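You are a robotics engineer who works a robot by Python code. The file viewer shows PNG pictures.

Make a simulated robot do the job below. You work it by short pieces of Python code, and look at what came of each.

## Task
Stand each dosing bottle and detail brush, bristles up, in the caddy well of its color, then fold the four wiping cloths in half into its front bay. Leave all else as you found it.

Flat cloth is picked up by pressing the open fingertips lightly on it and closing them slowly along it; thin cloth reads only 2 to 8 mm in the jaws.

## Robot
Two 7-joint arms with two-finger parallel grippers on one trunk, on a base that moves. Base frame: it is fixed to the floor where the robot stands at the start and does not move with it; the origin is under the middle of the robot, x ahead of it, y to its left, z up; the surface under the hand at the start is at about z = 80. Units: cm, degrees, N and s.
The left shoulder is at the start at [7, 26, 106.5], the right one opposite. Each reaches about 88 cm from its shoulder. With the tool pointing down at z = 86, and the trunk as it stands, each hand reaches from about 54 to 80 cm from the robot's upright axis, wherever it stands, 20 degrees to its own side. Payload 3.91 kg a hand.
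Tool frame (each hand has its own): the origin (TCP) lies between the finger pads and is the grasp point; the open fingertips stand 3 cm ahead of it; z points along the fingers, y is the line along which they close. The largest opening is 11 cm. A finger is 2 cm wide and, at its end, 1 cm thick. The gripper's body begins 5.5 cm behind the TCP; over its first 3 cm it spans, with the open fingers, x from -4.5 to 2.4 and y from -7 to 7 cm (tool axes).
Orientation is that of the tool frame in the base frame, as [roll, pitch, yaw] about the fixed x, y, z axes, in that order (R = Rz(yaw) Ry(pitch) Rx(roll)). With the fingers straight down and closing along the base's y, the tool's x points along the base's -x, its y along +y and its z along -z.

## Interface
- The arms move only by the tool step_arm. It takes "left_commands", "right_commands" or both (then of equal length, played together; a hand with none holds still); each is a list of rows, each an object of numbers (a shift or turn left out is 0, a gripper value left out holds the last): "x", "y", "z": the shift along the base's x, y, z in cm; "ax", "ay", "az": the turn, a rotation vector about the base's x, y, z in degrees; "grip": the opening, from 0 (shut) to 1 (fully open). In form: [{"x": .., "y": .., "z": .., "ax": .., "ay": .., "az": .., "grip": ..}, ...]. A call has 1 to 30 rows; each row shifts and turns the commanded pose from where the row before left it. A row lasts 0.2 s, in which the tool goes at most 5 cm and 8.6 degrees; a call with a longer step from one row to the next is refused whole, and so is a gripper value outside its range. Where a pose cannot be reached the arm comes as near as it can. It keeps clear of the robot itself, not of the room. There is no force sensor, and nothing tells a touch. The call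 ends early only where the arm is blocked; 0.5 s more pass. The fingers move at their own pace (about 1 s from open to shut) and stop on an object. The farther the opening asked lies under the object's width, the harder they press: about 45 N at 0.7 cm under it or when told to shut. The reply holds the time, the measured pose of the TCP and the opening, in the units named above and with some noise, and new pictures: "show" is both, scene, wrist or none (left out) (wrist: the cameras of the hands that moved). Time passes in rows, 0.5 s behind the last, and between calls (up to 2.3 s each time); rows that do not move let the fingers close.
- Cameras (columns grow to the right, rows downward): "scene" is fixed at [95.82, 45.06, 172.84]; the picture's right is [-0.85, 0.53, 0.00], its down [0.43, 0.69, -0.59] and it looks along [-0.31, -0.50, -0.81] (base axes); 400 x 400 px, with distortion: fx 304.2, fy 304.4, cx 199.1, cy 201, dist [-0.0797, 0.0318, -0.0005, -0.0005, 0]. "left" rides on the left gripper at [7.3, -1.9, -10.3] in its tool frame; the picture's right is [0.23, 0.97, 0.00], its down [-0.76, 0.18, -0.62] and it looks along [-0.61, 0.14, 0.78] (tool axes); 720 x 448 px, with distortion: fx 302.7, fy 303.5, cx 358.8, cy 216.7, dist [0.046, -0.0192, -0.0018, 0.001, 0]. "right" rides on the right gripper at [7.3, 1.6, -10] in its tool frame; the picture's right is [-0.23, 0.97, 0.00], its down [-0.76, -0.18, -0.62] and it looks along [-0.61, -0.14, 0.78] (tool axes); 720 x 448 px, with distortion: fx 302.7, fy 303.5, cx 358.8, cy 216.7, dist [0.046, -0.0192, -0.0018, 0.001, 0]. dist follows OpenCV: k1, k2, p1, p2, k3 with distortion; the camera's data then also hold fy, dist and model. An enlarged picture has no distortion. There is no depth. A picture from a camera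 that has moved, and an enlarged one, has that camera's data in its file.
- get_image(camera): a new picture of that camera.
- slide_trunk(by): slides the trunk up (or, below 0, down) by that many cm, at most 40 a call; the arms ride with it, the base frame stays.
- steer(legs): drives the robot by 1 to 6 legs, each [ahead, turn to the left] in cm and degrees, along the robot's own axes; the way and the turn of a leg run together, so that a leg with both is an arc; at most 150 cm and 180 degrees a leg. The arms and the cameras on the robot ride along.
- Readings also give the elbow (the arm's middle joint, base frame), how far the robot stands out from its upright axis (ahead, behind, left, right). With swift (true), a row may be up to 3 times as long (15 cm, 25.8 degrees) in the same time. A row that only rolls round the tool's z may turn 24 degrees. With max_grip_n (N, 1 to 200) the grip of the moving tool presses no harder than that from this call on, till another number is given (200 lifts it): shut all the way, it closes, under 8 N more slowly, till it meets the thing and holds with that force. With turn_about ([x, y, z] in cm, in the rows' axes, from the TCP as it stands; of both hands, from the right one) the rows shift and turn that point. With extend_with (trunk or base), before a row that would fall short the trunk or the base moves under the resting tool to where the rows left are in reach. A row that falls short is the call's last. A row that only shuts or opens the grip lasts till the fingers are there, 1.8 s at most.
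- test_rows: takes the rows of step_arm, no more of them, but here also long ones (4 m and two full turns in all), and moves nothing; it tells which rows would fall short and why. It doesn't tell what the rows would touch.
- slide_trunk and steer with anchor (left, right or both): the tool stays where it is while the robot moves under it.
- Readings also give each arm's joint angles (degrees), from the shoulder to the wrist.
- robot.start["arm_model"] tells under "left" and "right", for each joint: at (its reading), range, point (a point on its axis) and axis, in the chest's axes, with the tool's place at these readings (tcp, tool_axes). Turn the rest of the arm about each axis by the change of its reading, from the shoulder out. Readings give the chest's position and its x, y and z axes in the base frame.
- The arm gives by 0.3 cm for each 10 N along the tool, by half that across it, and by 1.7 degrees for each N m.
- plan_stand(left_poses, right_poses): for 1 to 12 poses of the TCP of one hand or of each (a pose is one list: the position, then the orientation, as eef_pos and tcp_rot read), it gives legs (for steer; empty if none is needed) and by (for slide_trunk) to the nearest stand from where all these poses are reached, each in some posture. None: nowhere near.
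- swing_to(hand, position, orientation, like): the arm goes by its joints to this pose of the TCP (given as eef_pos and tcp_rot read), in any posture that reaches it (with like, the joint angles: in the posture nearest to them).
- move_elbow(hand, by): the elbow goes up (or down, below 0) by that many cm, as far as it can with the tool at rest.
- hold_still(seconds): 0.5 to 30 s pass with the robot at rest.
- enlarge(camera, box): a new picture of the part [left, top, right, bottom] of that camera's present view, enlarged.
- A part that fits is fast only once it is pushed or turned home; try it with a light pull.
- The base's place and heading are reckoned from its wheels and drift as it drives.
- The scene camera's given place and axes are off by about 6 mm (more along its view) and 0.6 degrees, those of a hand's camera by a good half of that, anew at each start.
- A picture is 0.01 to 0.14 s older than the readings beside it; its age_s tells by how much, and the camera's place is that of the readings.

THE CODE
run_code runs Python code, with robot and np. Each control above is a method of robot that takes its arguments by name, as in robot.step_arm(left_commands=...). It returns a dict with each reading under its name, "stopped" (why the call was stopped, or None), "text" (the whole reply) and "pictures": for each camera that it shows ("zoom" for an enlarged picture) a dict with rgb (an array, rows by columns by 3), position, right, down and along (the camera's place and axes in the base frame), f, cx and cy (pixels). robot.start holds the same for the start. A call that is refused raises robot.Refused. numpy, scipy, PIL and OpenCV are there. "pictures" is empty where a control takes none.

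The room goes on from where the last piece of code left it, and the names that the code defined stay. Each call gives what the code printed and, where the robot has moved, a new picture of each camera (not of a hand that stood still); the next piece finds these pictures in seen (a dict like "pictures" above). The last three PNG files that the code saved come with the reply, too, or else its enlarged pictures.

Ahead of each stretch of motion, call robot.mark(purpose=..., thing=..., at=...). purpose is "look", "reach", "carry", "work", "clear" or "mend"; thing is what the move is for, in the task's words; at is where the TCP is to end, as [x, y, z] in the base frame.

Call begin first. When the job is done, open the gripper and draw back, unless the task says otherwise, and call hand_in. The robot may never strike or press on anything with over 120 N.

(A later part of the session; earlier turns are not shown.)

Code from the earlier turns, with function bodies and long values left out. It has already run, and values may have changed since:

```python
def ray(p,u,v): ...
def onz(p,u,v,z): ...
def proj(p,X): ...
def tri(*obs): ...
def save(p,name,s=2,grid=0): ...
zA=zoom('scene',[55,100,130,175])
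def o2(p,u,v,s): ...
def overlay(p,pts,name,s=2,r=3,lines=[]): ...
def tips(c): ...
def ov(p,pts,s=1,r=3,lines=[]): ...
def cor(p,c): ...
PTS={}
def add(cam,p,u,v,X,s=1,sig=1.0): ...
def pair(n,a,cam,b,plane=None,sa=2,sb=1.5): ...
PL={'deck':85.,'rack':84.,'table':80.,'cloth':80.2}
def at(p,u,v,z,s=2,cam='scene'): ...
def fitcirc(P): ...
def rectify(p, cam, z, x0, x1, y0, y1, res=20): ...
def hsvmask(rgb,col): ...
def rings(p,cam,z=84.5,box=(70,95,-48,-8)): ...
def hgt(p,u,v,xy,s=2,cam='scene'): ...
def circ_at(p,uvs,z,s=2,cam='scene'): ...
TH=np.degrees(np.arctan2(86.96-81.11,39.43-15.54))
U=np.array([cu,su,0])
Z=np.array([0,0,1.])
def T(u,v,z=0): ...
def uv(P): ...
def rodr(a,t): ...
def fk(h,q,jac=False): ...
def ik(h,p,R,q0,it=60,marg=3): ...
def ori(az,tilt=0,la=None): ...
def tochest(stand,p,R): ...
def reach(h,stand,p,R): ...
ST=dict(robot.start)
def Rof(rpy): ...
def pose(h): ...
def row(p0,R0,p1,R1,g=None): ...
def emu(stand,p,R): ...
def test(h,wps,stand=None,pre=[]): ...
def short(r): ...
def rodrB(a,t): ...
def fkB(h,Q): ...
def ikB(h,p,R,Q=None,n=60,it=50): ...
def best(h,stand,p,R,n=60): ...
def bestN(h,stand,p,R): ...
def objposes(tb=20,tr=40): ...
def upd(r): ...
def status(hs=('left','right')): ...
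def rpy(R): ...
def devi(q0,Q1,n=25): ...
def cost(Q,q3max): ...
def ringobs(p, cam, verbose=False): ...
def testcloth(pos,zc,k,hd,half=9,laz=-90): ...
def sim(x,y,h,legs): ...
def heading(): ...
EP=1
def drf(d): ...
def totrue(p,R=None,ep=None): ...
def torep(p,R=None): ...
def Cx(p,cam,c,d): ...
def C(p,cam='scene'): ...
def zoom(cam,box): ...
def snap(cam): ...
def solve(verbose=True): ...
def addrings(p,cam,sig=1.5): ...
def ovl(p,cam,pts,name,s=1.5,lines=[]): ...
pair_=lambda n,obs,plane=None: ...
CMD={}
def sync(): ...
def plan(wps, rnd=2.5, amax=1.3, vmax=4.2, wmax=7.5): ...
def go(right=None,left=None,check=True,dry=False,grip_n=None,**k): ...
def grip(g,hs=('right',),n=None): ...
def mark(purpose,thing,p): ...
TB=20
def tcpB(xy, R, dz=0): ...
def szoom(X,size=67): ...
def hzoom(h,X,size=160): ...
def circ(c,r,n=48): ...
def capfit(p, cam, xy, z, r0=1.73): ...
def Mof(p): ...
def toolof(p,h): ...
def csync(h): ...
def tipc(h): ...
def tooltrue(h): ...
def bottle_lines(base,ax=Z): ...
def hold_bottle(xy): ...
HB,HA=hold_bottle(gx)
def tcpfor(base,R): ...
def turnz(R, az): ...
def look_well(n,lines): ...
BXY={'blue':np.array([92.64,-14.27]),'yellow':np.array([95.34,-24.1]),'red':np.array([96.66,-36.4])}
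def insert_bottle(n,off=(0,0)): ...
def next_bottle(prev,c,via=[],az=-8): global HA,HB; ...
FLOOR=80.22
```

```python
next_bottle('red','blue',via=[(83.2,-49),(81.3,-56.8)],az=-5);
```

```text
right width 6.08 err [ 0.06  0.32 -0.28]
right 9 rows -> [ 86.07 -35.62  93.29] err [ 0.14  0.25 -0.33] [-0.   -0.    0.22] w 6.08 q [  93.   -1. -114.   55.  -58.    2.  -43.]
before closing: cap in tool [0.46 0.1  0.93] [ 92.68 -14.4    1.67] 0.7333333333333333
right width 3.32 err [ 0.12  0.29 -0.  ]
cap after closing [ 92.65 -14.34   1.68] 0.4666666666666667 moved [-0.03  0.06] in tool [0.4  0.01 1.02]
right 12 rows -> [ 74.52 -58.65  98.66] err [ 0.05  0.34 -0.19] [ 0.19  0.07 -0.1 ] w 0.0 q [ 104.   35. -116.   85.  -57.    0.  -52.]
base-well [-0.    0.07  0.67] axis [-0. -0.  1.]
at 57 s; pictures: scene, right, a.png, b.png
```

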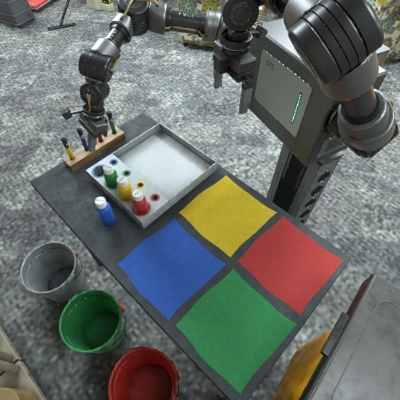

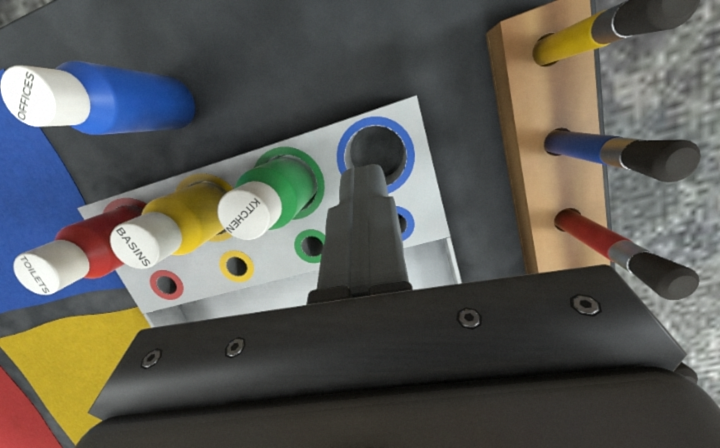

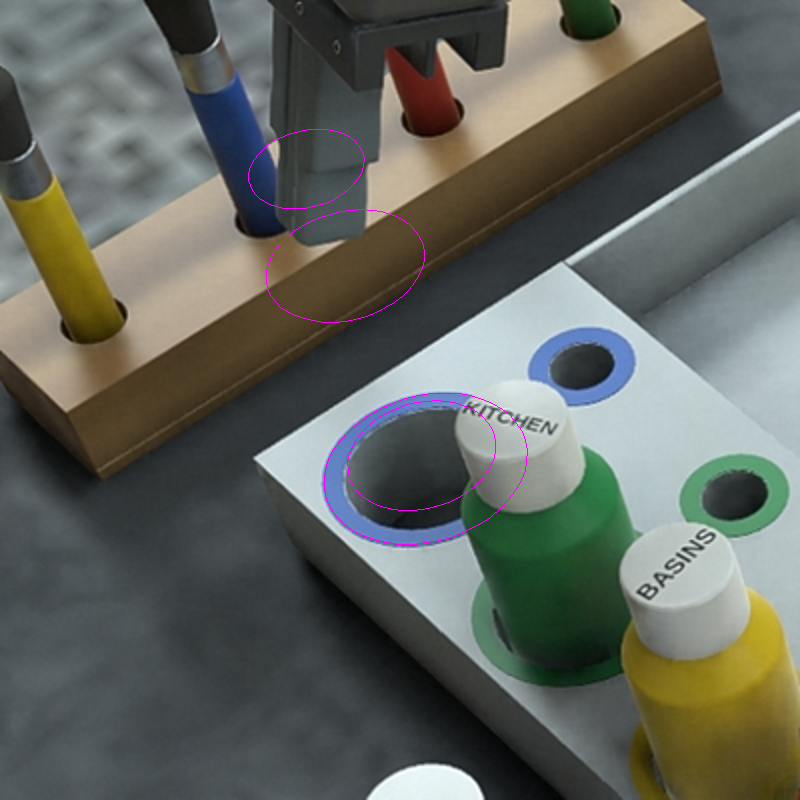

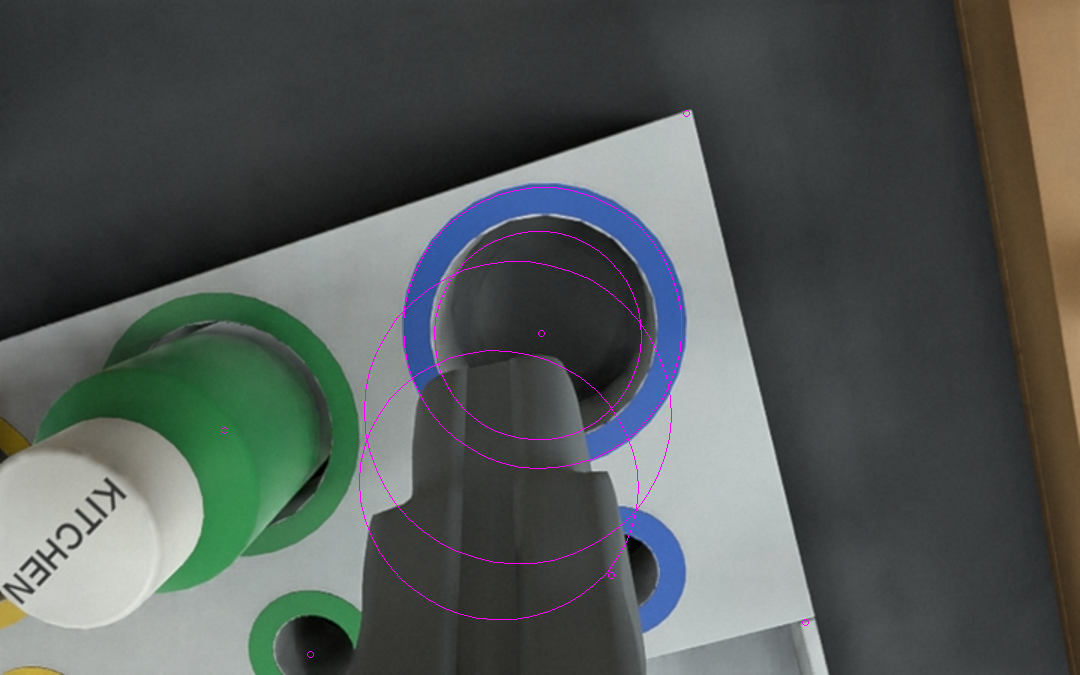

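```python
hb=zoom('right',[0,30,200,155]);g0=at(seen['right']|{'ep':EP},25,96,92.7,1,'right');print(g0,uv(g0))
cb=capfit(hb,'right',g0[:2],92.7,1.68);print(cb);bxy=cb[0][:2]
s=szoom(np.r_[bxy,87]);base=np.r_[bxy,PL['table']]
ovl(s,'scene',[],'a.png',2,bottle_lines(base));ovl(hb,'right',[],'b.png',1.5,bottle_lines(base))
hr=zoom('right',[470,0,720,310]);save(hr,'c.png',1.5)
for c in('red','yellow','green'):
    h_=hzoom('right',[*PTS[c[0]+'b'][:2],93.1]);print(c,capfit(h_,'right',PTS[c[0]+'b'][:2],93.1,1.68)[0],PTS[c[0]+'b'])
```

```text
[ 92.68 -19.28  92.7 ] [ 85.43 -40.77  92.7 ]
(array([ 92.63, -19.43,   1.68]), np.float64(0.8222222222222222))
red [ 81.08 -15.29   1.6 ] [ 81.08 -15.49  84.38]
yellow [ 83.07 -23.49   1.64] [ 83.05 -23.48  84.38]
green [ 85.01 -31.39   1.66] [ 85.   -31.44  84.37]
at 57 s; pictures: a.png, b.png, c.png
```

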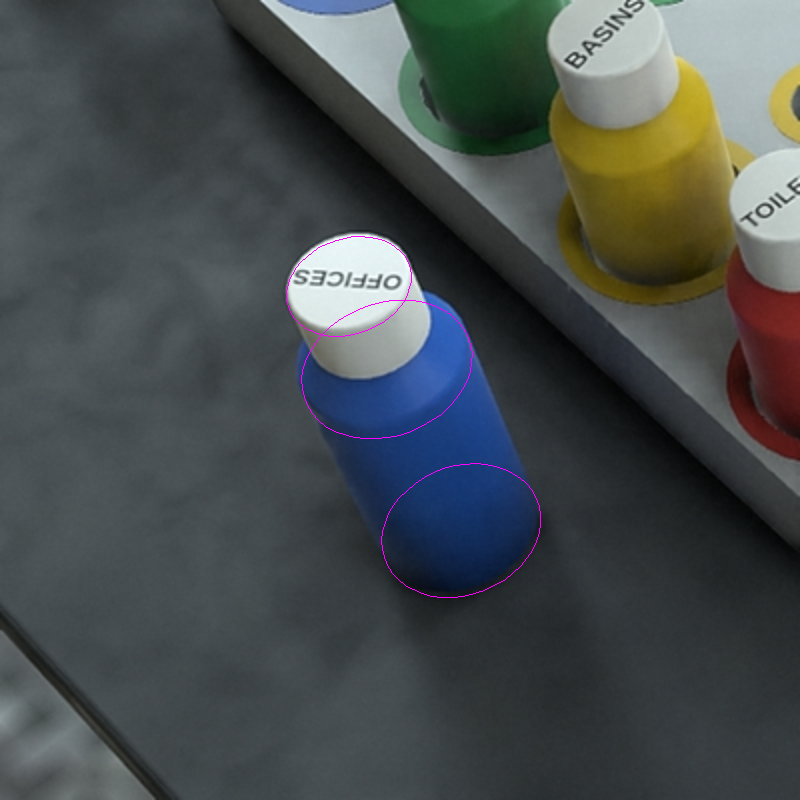

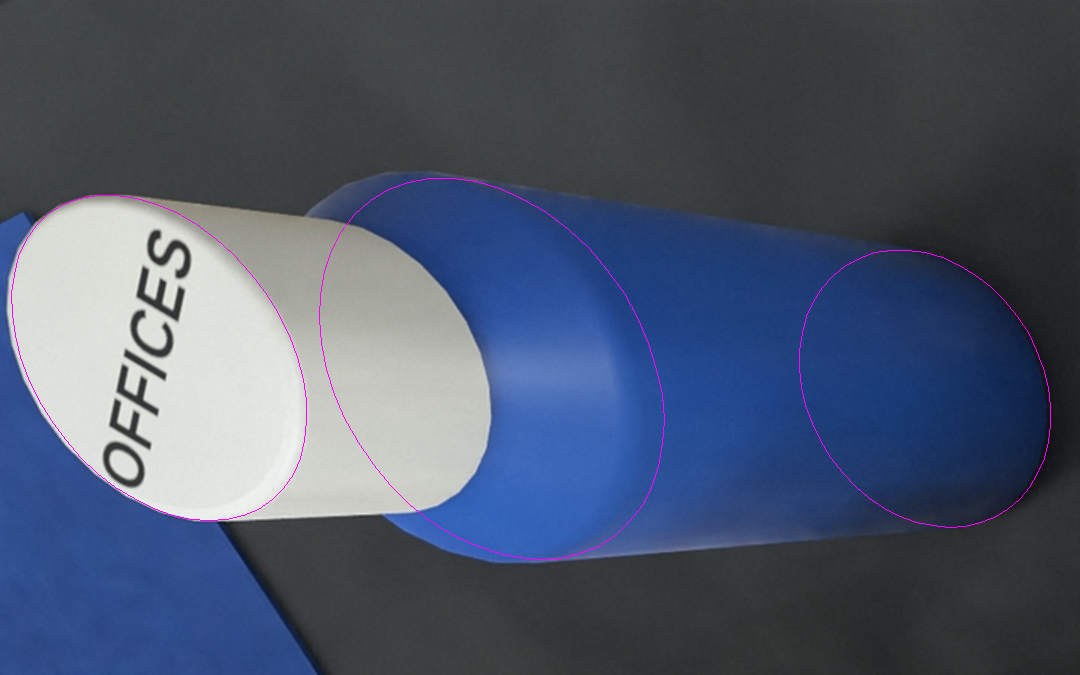

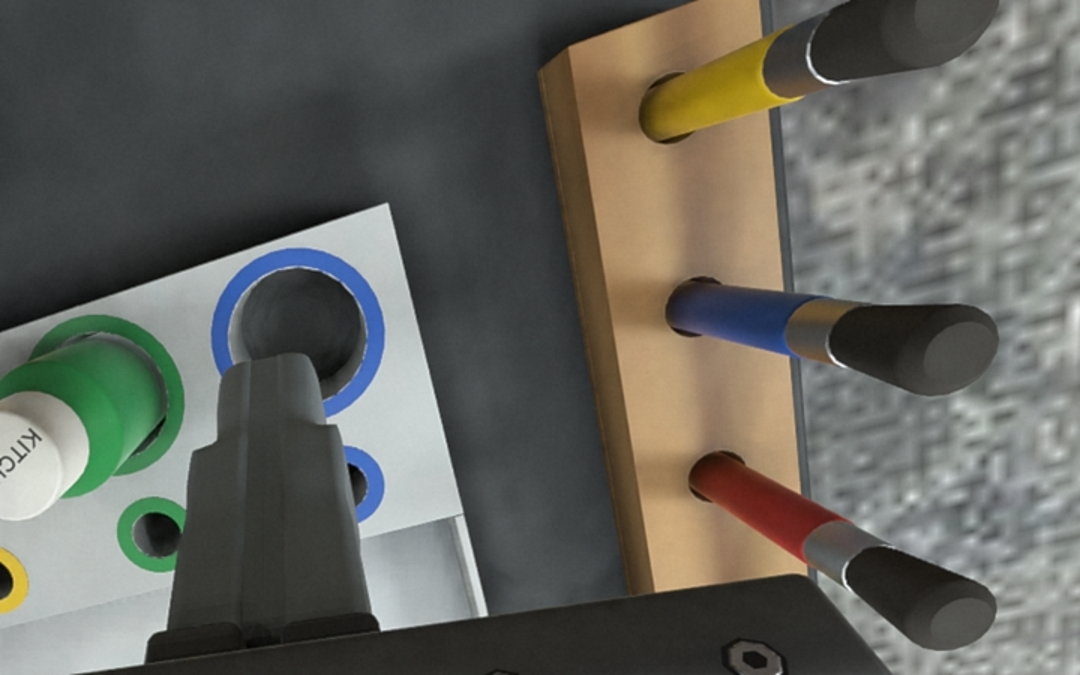

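```python
hr_=hr
csync('right');tp,tR=totrue(*CMD['right']);Rg=ori(TH-5,TB)
def tcpBody(xy,R,dz=0): return np.array([xy[0],xy[1],87.7+dz])-R[:,2]*1.2
mark('mend','blue dosing bottle',tcpBody(bxy,Rg))
go(right=[(tcpBody(bxy+[-1,-7],Rg,9.8),Rg,0.66),(tcpBody(bxy,Rg,9.3),Rg),(tcpBody(bxy,Rg,5),Rg),(tcpBody(bxy,Rg),Rg,None,2.5)],rnd=2)
csync('right');hh=hzoom('right',np.r_[bxy,92.7],200);c_,q=capfit(hh,'right',bxy,92.7,1.68);tp,tR=totrue(*CMD['right'])
it=tR.T@(np.r_[c_[:2],92.7]-tp);print('cap in tool',it,c_,q)
if abs(it[1])<0.4:
    grip(0,n=30)
save(szoom(np.r_[bxy,88]),'a.png')
```

```text
right 11 rows -> [ 85.22 -40.68  88.8 ] err [ 0.22  0.25 -0.03] [-0.22  0.17 -0.15] w 7.28 q [  90.    4. -117.   56.  -52.    1.  -46.]
cap in tool [ 1.81  0.2  -3.37] [ 92.9  -19.63   1.66] 0.3333333333333333
right width 4.69 err [ 0.17  0.23 -0.09]
at 61 s; pictures: scene, right, a.png
```

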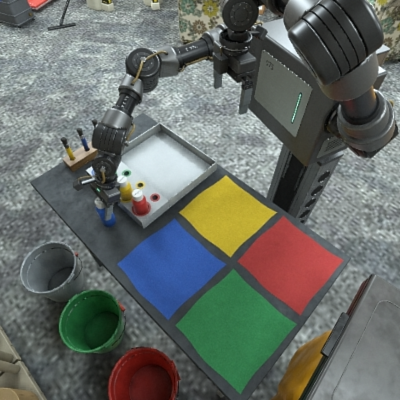

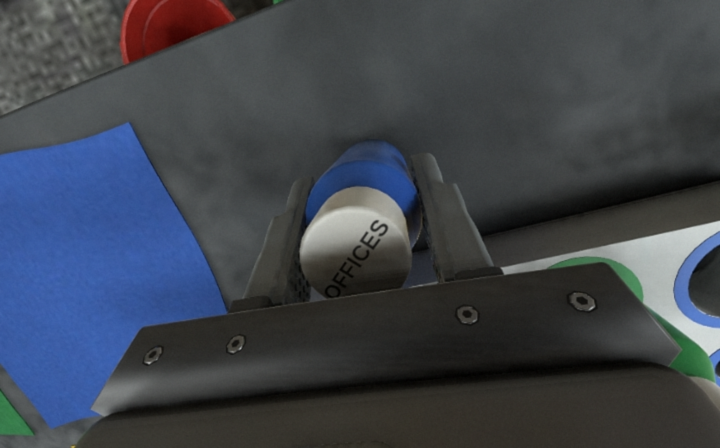

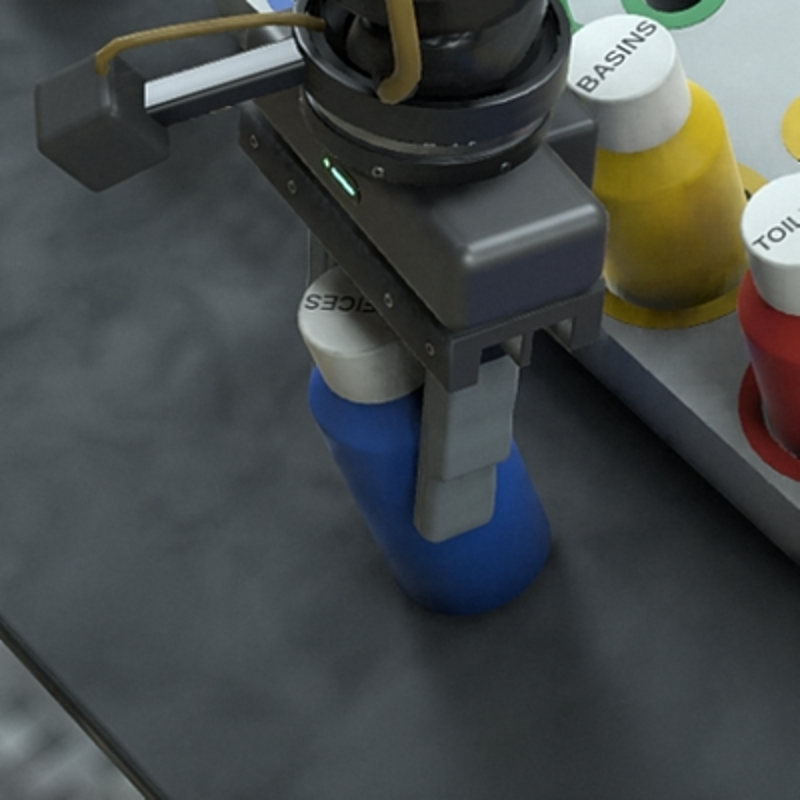

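```python
tp,tR=tooltrue('right');HB=tR.T@(np.r_[bxy,PL['table']]-tp);HA=tR.T@Z;print(HB);HB[1]=0.04
wl=PTS['bb'][:2]+[.05,-.04];Rw=turnz(tR,TH-3)
mark('carry','blue dosing bottle',tcpfor([*wl,FLOOR],Rw))
go(right=[(tp+[0,0,7.2],tR),(tcpfor(T(83.5,-50,87),Rw),Rw),(tcpfor(T(81.5,-57.5,87),Rw),Rw),(tcpfor([*wl,86.8],Rw),Rw),(tcpfor([*wl,85.2],Rw),Rw)],rnd=2,vmax=3.2,amax=1.0)
s,h=look_well('bb',bottle_lines)
```

```text
[-2.76 -0.1   8.64]
right 13 rows -> [ 74.99 -58.64  94.16] err [ 0.07  0.38 -0.1 ] [-0.06 -0.06 -0.3 ] w 4.67 q [  99.   34. -118.   82.  -52.   -1.  -55.]
base-well [0.04 0.05 0.77] axis [-0.  0.  1.]
at 64 s; pictures: scene, right, a.png, b.png
```

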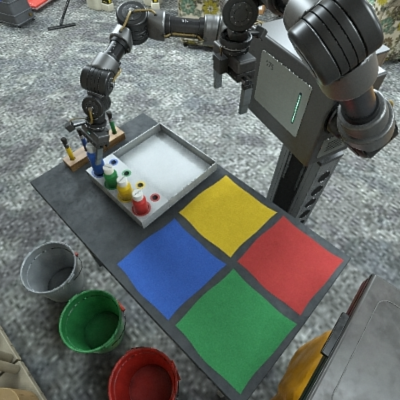

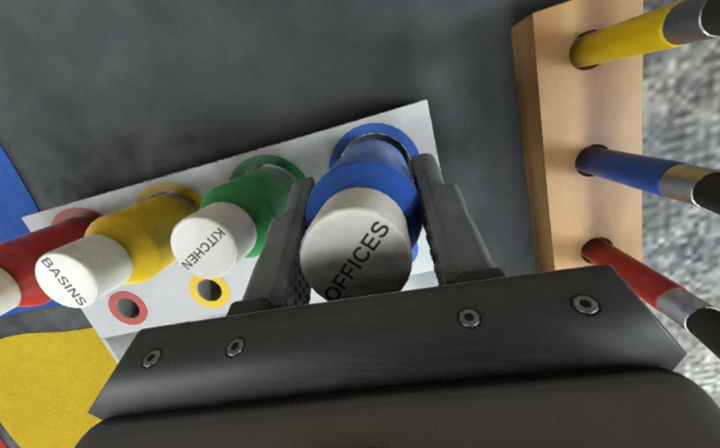

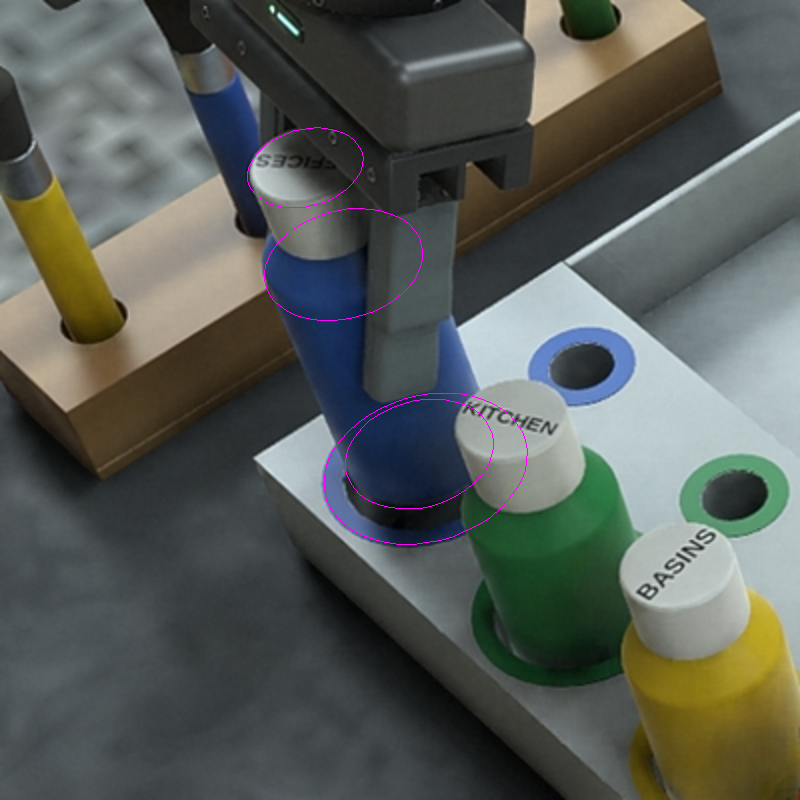

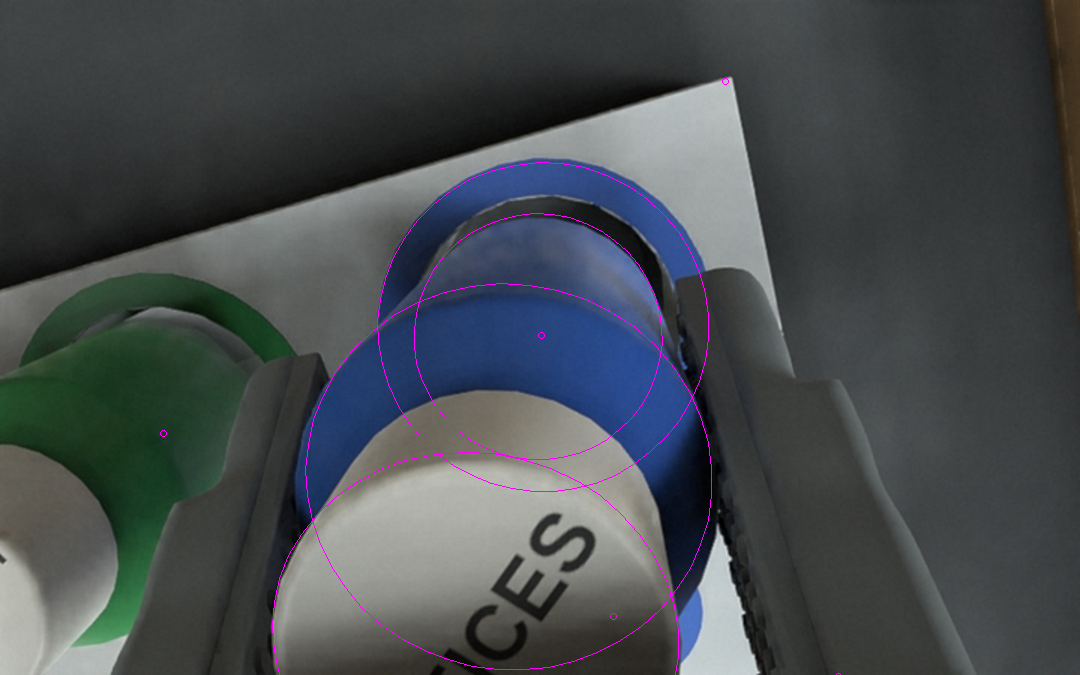

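```python
insert_bottle('bb',(0.12,-0.05))
# brushes: triangulate top-face centres and read the holes
TOP={'yellow':[(zA,95,409,2,'scene'),(hr_,950,15,1.5,'right')],'blue':[(zA,263,315,2,'scene'),(hr_,958,352,1.5,'right')],'red':[(zA,424,226,2,'scene'),(hr_,963,622,1.5,'right')]}
for c,o in TOP.items(): print(c,tri(*[o2(C(p,cam),u,v,s_) for p,u,v,s_,cam in o]))
for c,a,b in[('yellow',(196,622),(672,108)),('blue',(349,529),(698,307)),('red',(496,441),(719,477))]:
    print(c,'hole',tri(o2(C(zA),*a,2),o2(C(hr_,'right'),*b,1.5)),at(zA,*a,PL['rack']))
print('green',at(zA,635,355,PL['rack']),at(zA,574,141,94.3))
q=C(hr_,'right')
def width(p,a,b,X,s=1.5):
    d=(np.array(X)-p['position'])@p['along'];return np.hypot(a[0]-b[0],a[1]-b[1])/s/p['f']*d
print('handle',width(q,(800,294),(788,355),[87.1,-54.3,89.7]),'bristle',width(q,(945,304),(935,395),[87.1,-54.3,94]),'hole',width(q,(700,277),(696,337),[87.1,-54.3,83.4]))
```

```text
right 5 rows -> [ 75.09 -58.8   89.24] err [ 0.16  0.25 -0.07] [-0.01  0.07 -0.02] w 4.67 q [  94.   33. -119.   78.  -48.   -2.  -57.]
tool err [ 0.04 -0.01 -0.02] cap shift [-0.08 -0.06] r 1.7472139104139277 0.3888888888888889 top [ 87.1  -39.48  93.06]
yellow (array([ 93.86, -52.71,  94.41]), [0.0, 0.0])
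blue (array([ 87.13, -54.8 ,  94.  ]), [0.1, 0.1])
red (array([ 80.14, -56.71,  93.81]), [0.01, 0.01])
yellow hole (array([ 94.03, -52.62,  83.57]), [0.04, 0.04]) [ 93.99 -52.77  83.42]
blue hole (array([ 87.25, -54.45,  83.41]), [0.04, 0.04]) [ 87.21 -54.45  83.42]
red hole (array([ 80.39, -56.27,  83.23]), [0.02, 0.02]) [ 80.4  -56.07  83.42]
green [ 73.6  -57.83  83.42] [ 73.52 -57.73  94.3 ]
handle 1.784750829523008 bristle 2.077285363879145 hole 2.2564377902709767
at 65 s; pictures: scene, right, a.png
```

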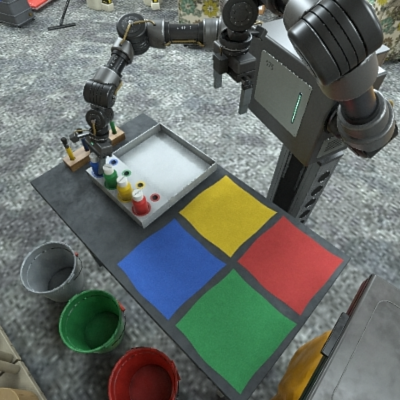

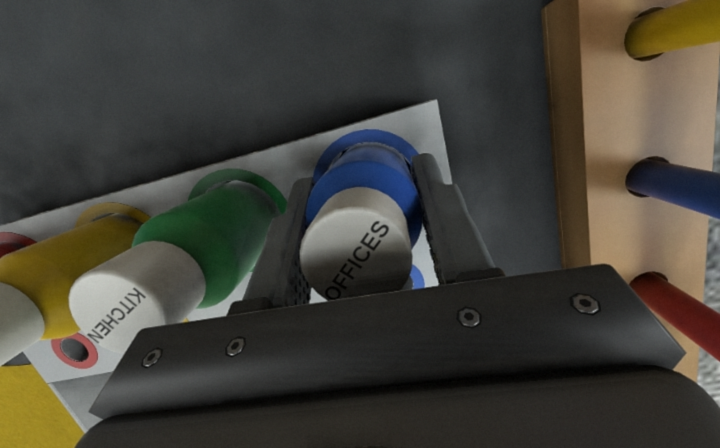

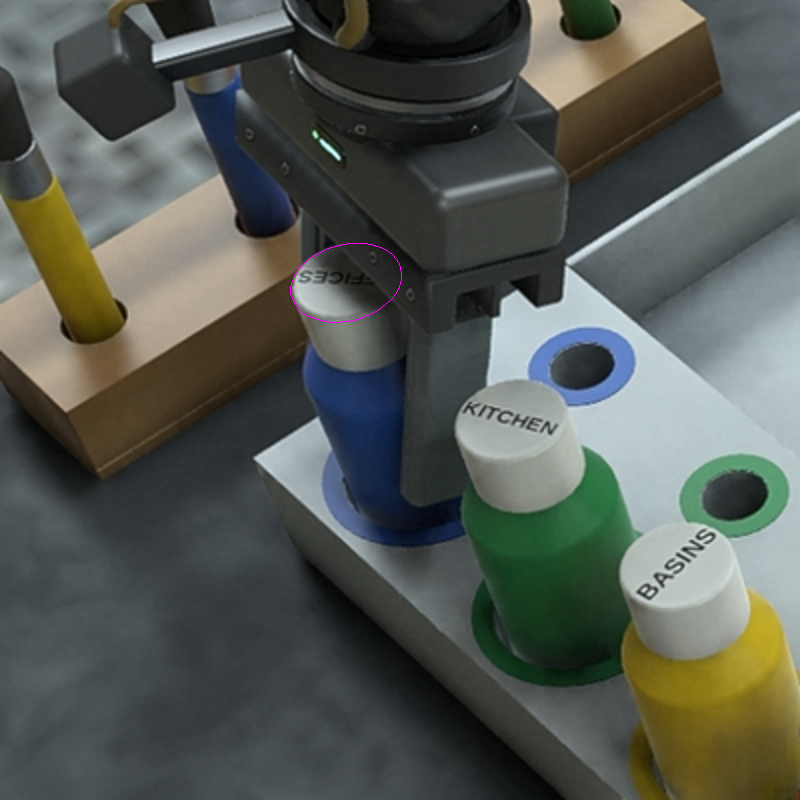

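```python
RXY={'yellow':np.array([94.0,-52.72]),'blue':np.array([87.2,-54.42]),'red':np.array([80.4,-56.1]),'green':np.array([73.6,-57.8])}
TR=40;ZG=88.1;ZB=80.3
def tcpR(xy,R,dz=0,back=0):
    f=np.array([R[0,0],R[1,0],0]);f/=np.linalg.norm(f)
    return np.array([xy[0],xy[1],ZG+dz])-R[:,2]*1.0-f*back
def brush_lines(base,ax=Z): return [circ(base,.88),circ(base+ax*(89.72-ZB),.89),circ(base+ax*(91.5-ZB),.92),circ(base+ax*(94.0-ZB),1.05)]
def look_brush(xy):
    tp,tR=tooltrue('right');base=np.r_[xy,ZB];print('handle in tool',tR.T@(np.r_[xy,ZG]-tp))
    s=szoom(np.r_[xy,88]);ovl(s,'scene',[],'a.png',2,brush_lines(base)+[circ([*xy,PL['rack']],1.12)])
    h=hzoom('right',np.r_[xy,89],260);ovl(h,'right',tipc('right'),'b.png',1.5,brush_lines(base)+[circ([*xy,PL['rack']],1.12)]);return s,h
tp,tR=totrue(*CMD['right']);mark('clear','blue dosing bottle',tp+[0,0,9]);grip(0.57)
Rg=ori(TH-20,TR);xy=RXY['green'];mark('reach','green detail brush',tcpR(xy,Rg))
go(right=[(tp+[0,0,10.3],tR),(tcpR(xy,Rg,10.3,0.5),Rg,0.38),(tcpR(xy,Rg,4),Rg),(tcpR(xy,Rg),Rg,None,2.5)])
s,h=look_brush(xy)
```

```text
right width 6.28 err [0.08 0.3  0.02]
right 14 rows -> [ 57.22 -73.23  88.9 ] err [0.03 0.21 0.03] [-0.23  0.02  0.03] w 4.16 q [  90.   73. -123.  107.  -22.  -29.  -68.]
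handle in tool [ 0.04 -0.02  1.13]
at 69 s; pictures: scene, right, a.png, b.png
```

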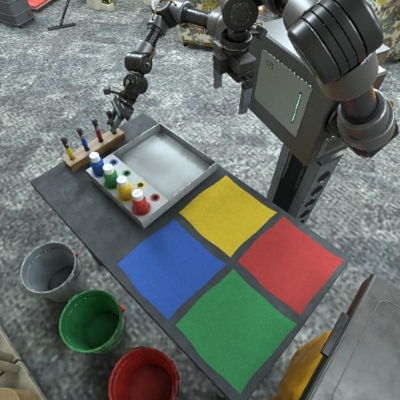

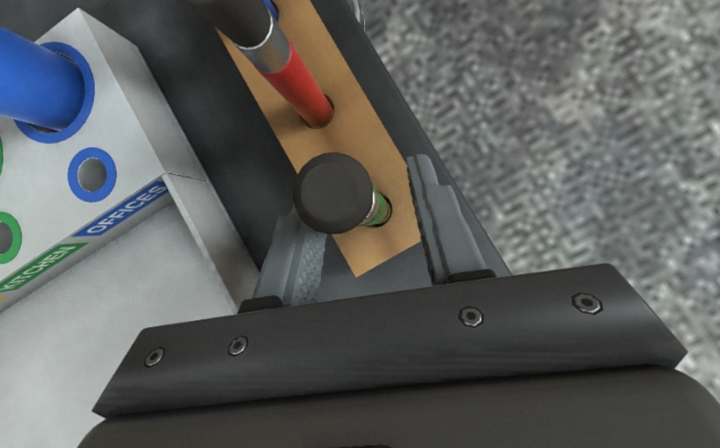

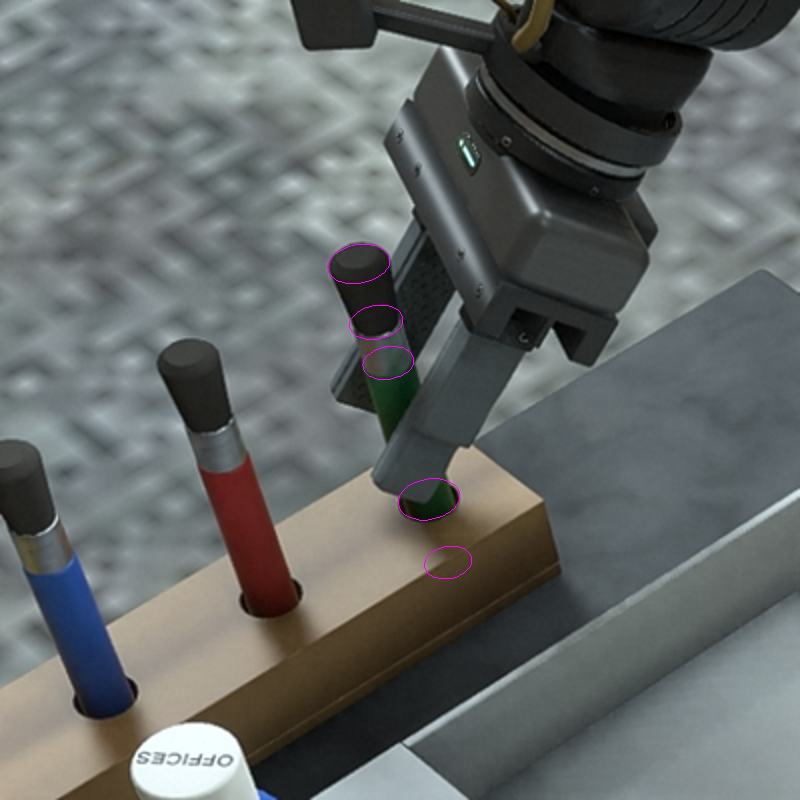

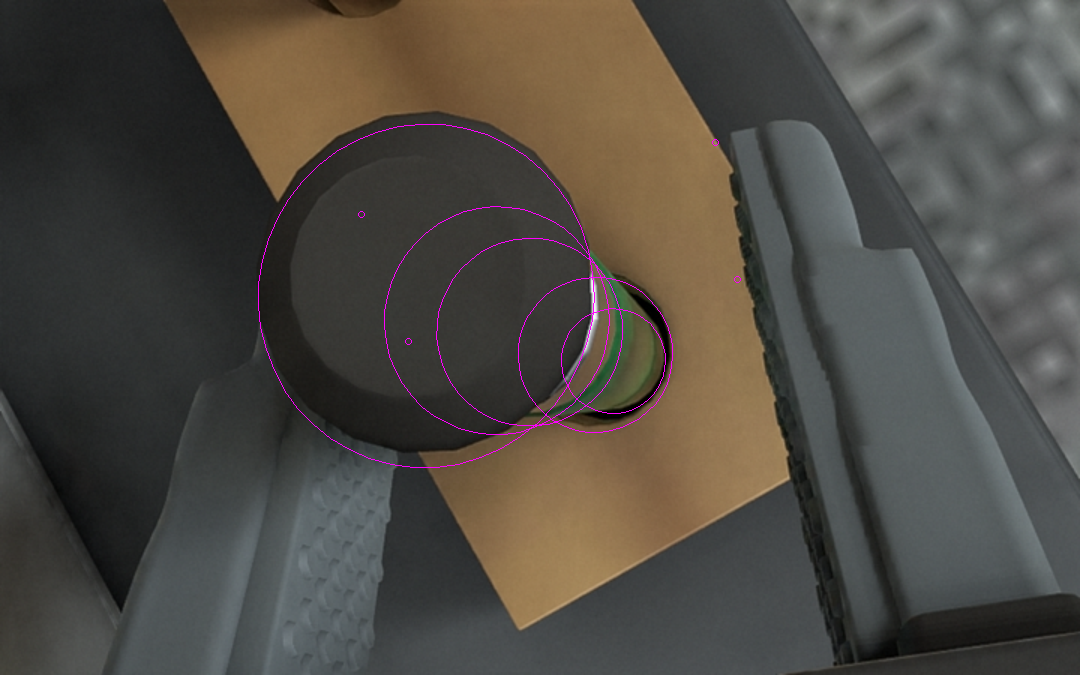

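```python
def topfit(X):
    h=hzoom('right',X,200);p=dict(h);p['rgb']=255-np.repeat(h['rgb'].max(2)[...,None],3,2)
    return capfit(p,'right',X[:2],X[2],1.04)
def take_brush(c,via,off=(0.08,-0.04)):
    global HB,HA,TOPT
    xy=RXY[c];t0=topfit(np.r_[xy,94.0]);print('top before',t0,t0[0][:2]-xy)
    grip(0,n=25);tp,tR=tooltrue('right');t1=topfit(np.r_[xy,94.0]);print('top after',t1[0][:2]-xy,t1[1])
    if not 1.4<ST['right_width']<2.0: print('bad grip');return
    e=t1[0][:2] if t1[1]>0.4 and np.linalg.norm(t1[0][:2]-xy)<0.3 else xy
    HB=tR.T@(np.r_[e,ZB]-tp);HA=tR.T@Z;print('HB',HB);HB[1]=0.03
    n=c[0]+'s';wl=PTS[n][:2]+off;Rw=turnz(tR,TH)
    mark('carry',c+' detail brush',tcpfor([*wl,FLOOR],Rw))
    go(right=[(tp+[0,0,3.6],tR,None,2.2),(tp+[0,0,6.8],tR)]+[(tcpfor(T(*x,87),Rw),Rw) for x in via]+[(tcpfor([*wl,86.8],Rw),Rw),(tcpfor([*wl,85.1],Rw),Rw)],rnd=2,vmax=3.6,amax=1.1)
    s,h=look_well(n,brush_lines);tp,tR=totrue(*CMD['right']);top=tp+tR@(HB+HA*(94-ZB));t=topfit(top);print('top shift',uv(t[0][:2]-top[:2]),t[1])
take_brush('green',[(63,-58)])
```

```text
top before (array([ 73.68, -57.81,   1.05]), np.float64(0.9222222222222223)) [ 0.08 -0.01]
right width 1.69 err [ 0.15  0.23 -0.1 ]
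top after [ 0.12 -0.07] 0.8333333333333334
HB [-4.87  0.06  7.13]
right 13 rows -> [ 68.19 -50.61  93.66] err [ 0.16  0.21 -0.03] [-0.24  0.   -0.08] w 1.68 q [  94.   45. -116.  116.  -38.  -37.  -51.]
base-well [ 0.07 -0.1   0.77] axis [-0.  0.  1.]
bs off [ 0.13 -0.09]
ys off [ 0.09 -0.11]
top shift [ 0.02 -0.04] 0.9
at 74 s; pictures: scene, right, a.png, b.png
```

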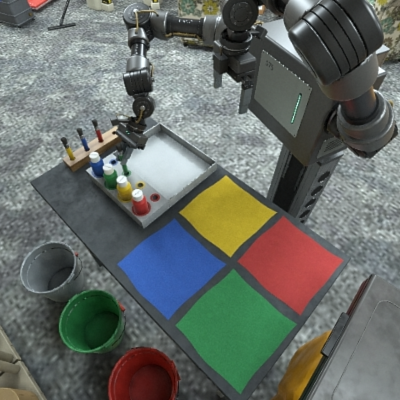

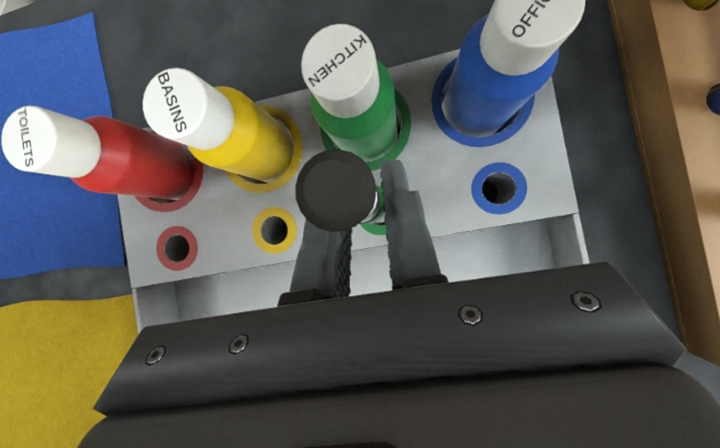

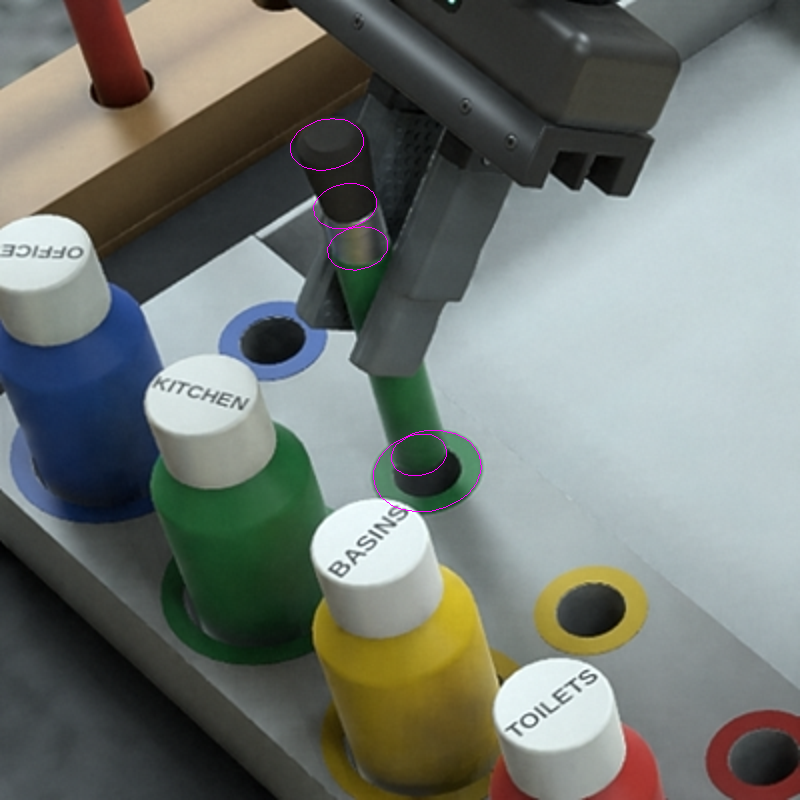

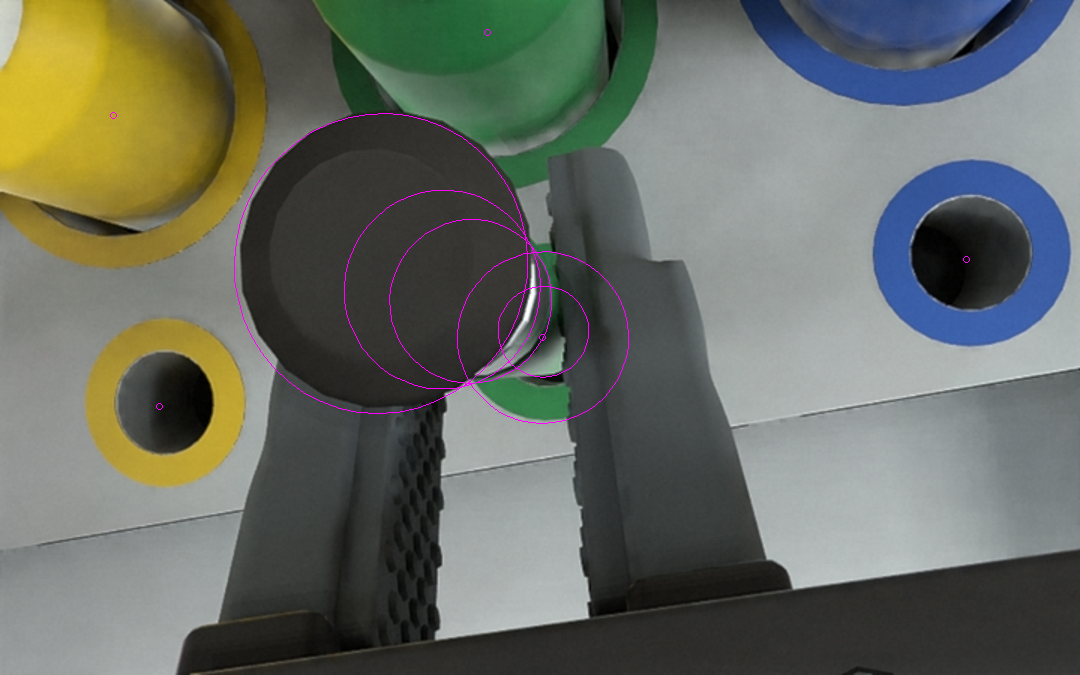

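```python
def insert_brush(n,off=(0.11,-0.07)):
    tp,tR=totrue(*CMD['right']);wl=PTS[n][:2]+np.array(off)
    go(right=[(tcpfor([*wl,84.8],tR),tR,None,1.0),(tcpfor([*wl,83.6],tR),tR,None,1.0),(tcpfor([*wl,80.3],tR),tR,None,2)],rnd=0.3)
    c0=CMD['right'];tp,tR=tooltrue('right');top=tp+tR@(HB+HA*(94-ZB));t=topfit(top)
    print('tool err',CMD['right'][0]-c0[0],'top shift',t[0][:2]-top[:2],'r',t[0][2],t[1])
    s=szoom(PTS[n]+[0,0,4]);ovl(s,'scene',[],'c.png',2,[circ(top,1.05)])
    return np.linalg.norm(t[0][:2]-top[:2])<0.25 and np.linalg.norm(CMD['right'][0]-c0[0])<0.35 and t[1]>0.5
def next_brush(prev,c,az=-15):
    tp,tR=totrue(*CMD['right']);mark('clear',prev+' detail brush',tp-5*U);grip(0.36)
    Rg=ori(TH+az,TR);xy=RXY[c];mark('reach',c+' detail brush',tcpR(xy,Rg))
    u0=uv(tp)[0]-5.5;uc=uv(xy)[0]
    w=[(tp-5.5*U+[0,0,1.5],tR)]
    if uc>68: w+=[(T(u0,-66.5,tp[2]+2),Rg)]
    w+=[(tcpR(xy,Rg,1.2,5.5),Rg),(tcpR(xy,Rg,0.2,2.5),Rg),(tcpR(xy,Rg),Rg,None,2)]
    go(right=w,rnd=2);return look_brush(xy)
if insert_brush('gs'): next_brush('green','red')
```

```text
right 5 rows -> [ 68.22 -50.59  88.81] err [ 0.17  0.25 -0.08] [-0.07 -0.02 -0.06] w 1.68 q [  87.   45. -116.  112.  -30.  -39.  -59.]
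tool err [0.02 0.01 0.01] top shift [ 0.04 -0.04] r 1.0386963896440613 0.9333333333333333
right width 3.98 err [ 0.15  0.21 -0.11]
right 11 rows -> [ 64.37 -73.28  88.8 ] err [ 0.19  0.22 -0.07] [ 0.31  0.29 -0.02] w 3.98 q [  88.   64. -118.   96.  -23.  -20.  -70.]
handle in tool [-0.04  0.03  0.99]
at 79 s; pictures: scene, right, c.png, a.png, b.png
```

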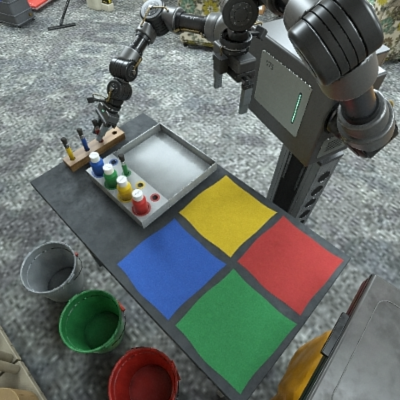

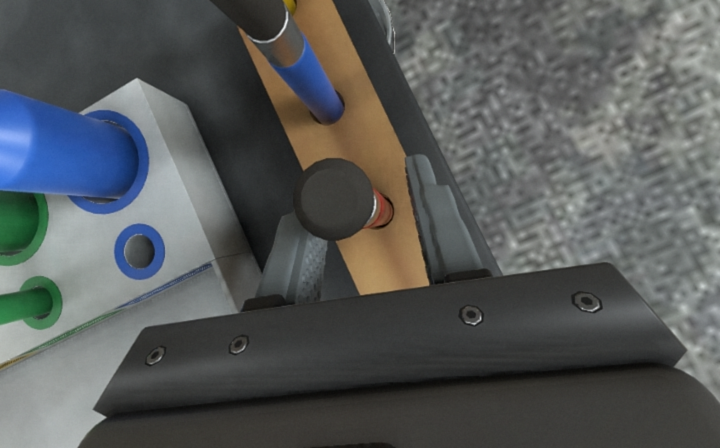

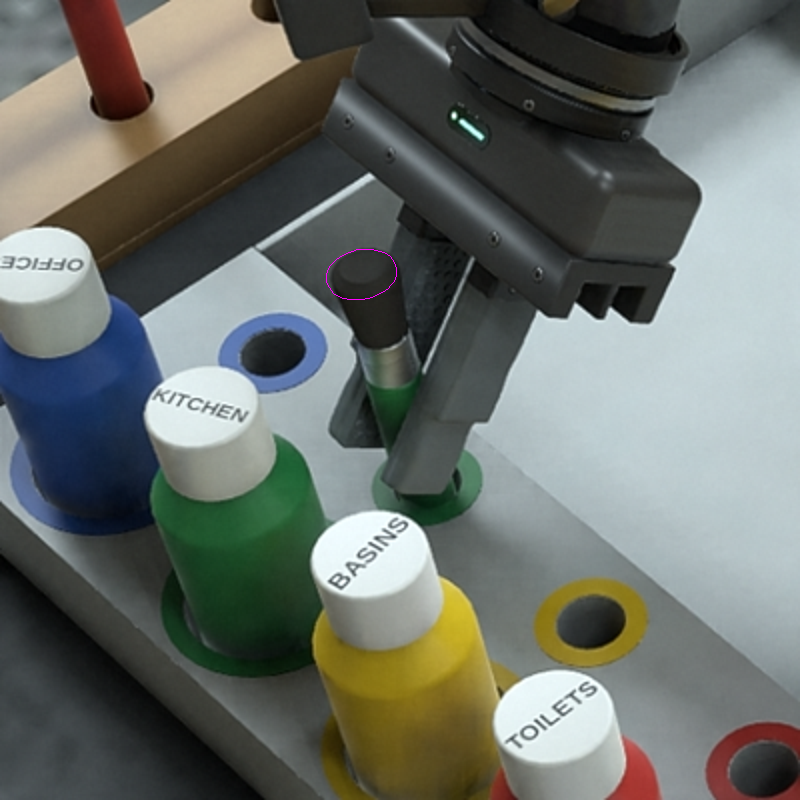

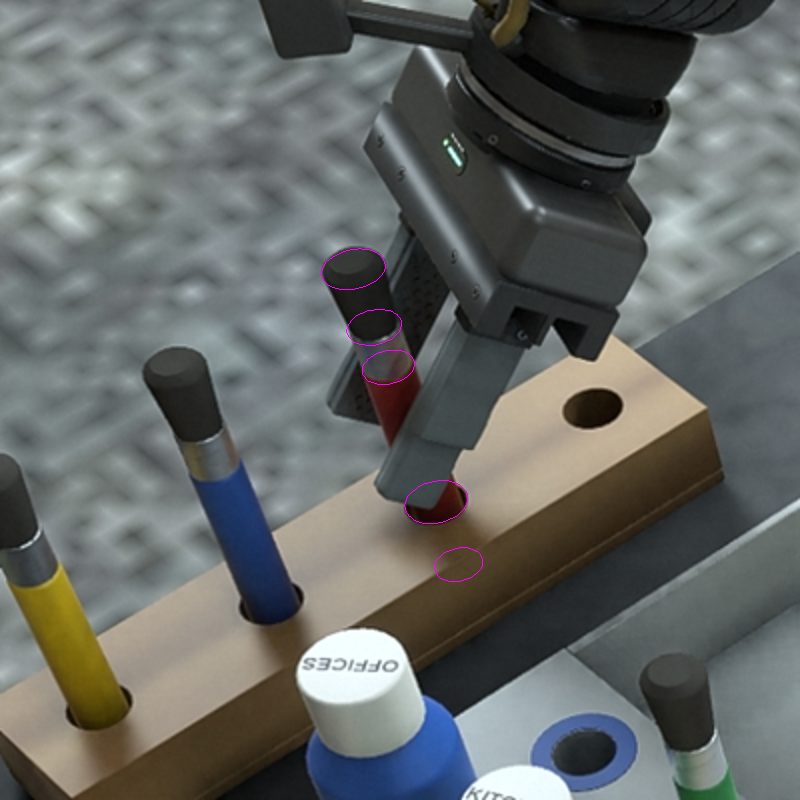

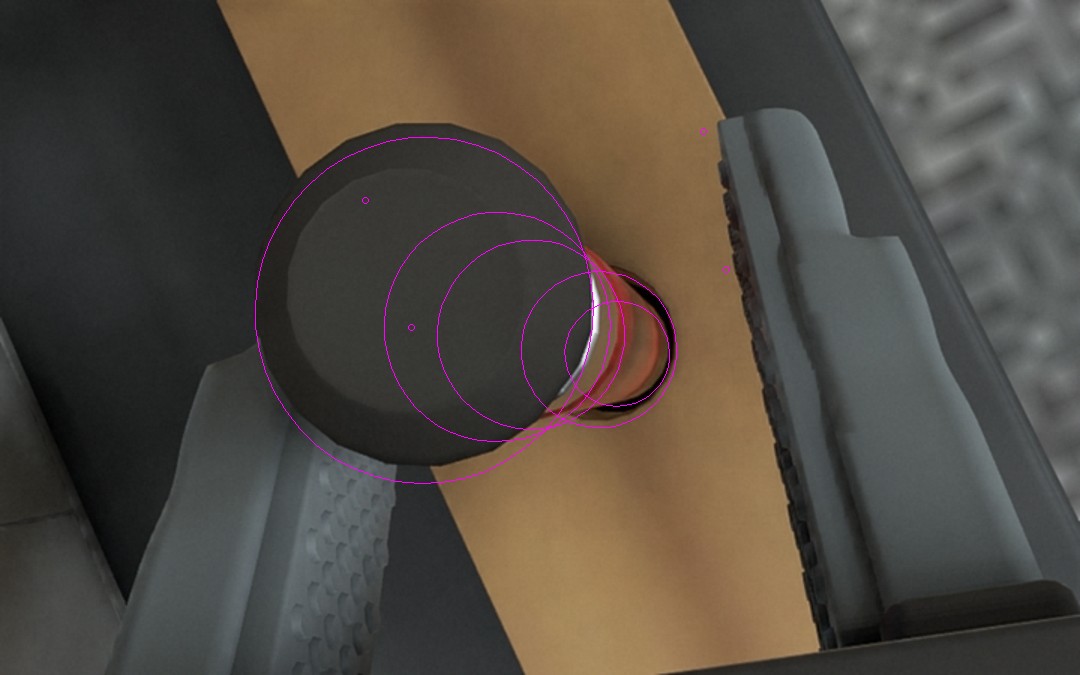

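```python
take_brush('red',[(63,-55),(63,-45)],off=(0.11,-0.07))
```

```text
top before (array([ 80.5 , -56.11,   1.05]), np.float64(0.8444444444444444)) [ 0.1  -0.01]
right width 1.68 err [ 0.09  0.18 -0.06]
top after [ 0.08 -0.11] 0.8555555555555555
HB [-4.93  0.17  7.09]
right 17 rows -> [ 68.41 -34.31  93.54] err [ 0.26  0.22 -0.16] [-0.11  0.05  0.14] w 1.69 q [  96.   16. -118.  120.  -56.  -46.  -12.]
base-well [ 0.16 -0.23  0.72] axis [0. 0. 1.]
ys off [ 0.11 -0.11]
top shift [ 0.01 -0.06] 0.7777777777777778
at 85 s; pictures: scene, right, a.png, b.png
```

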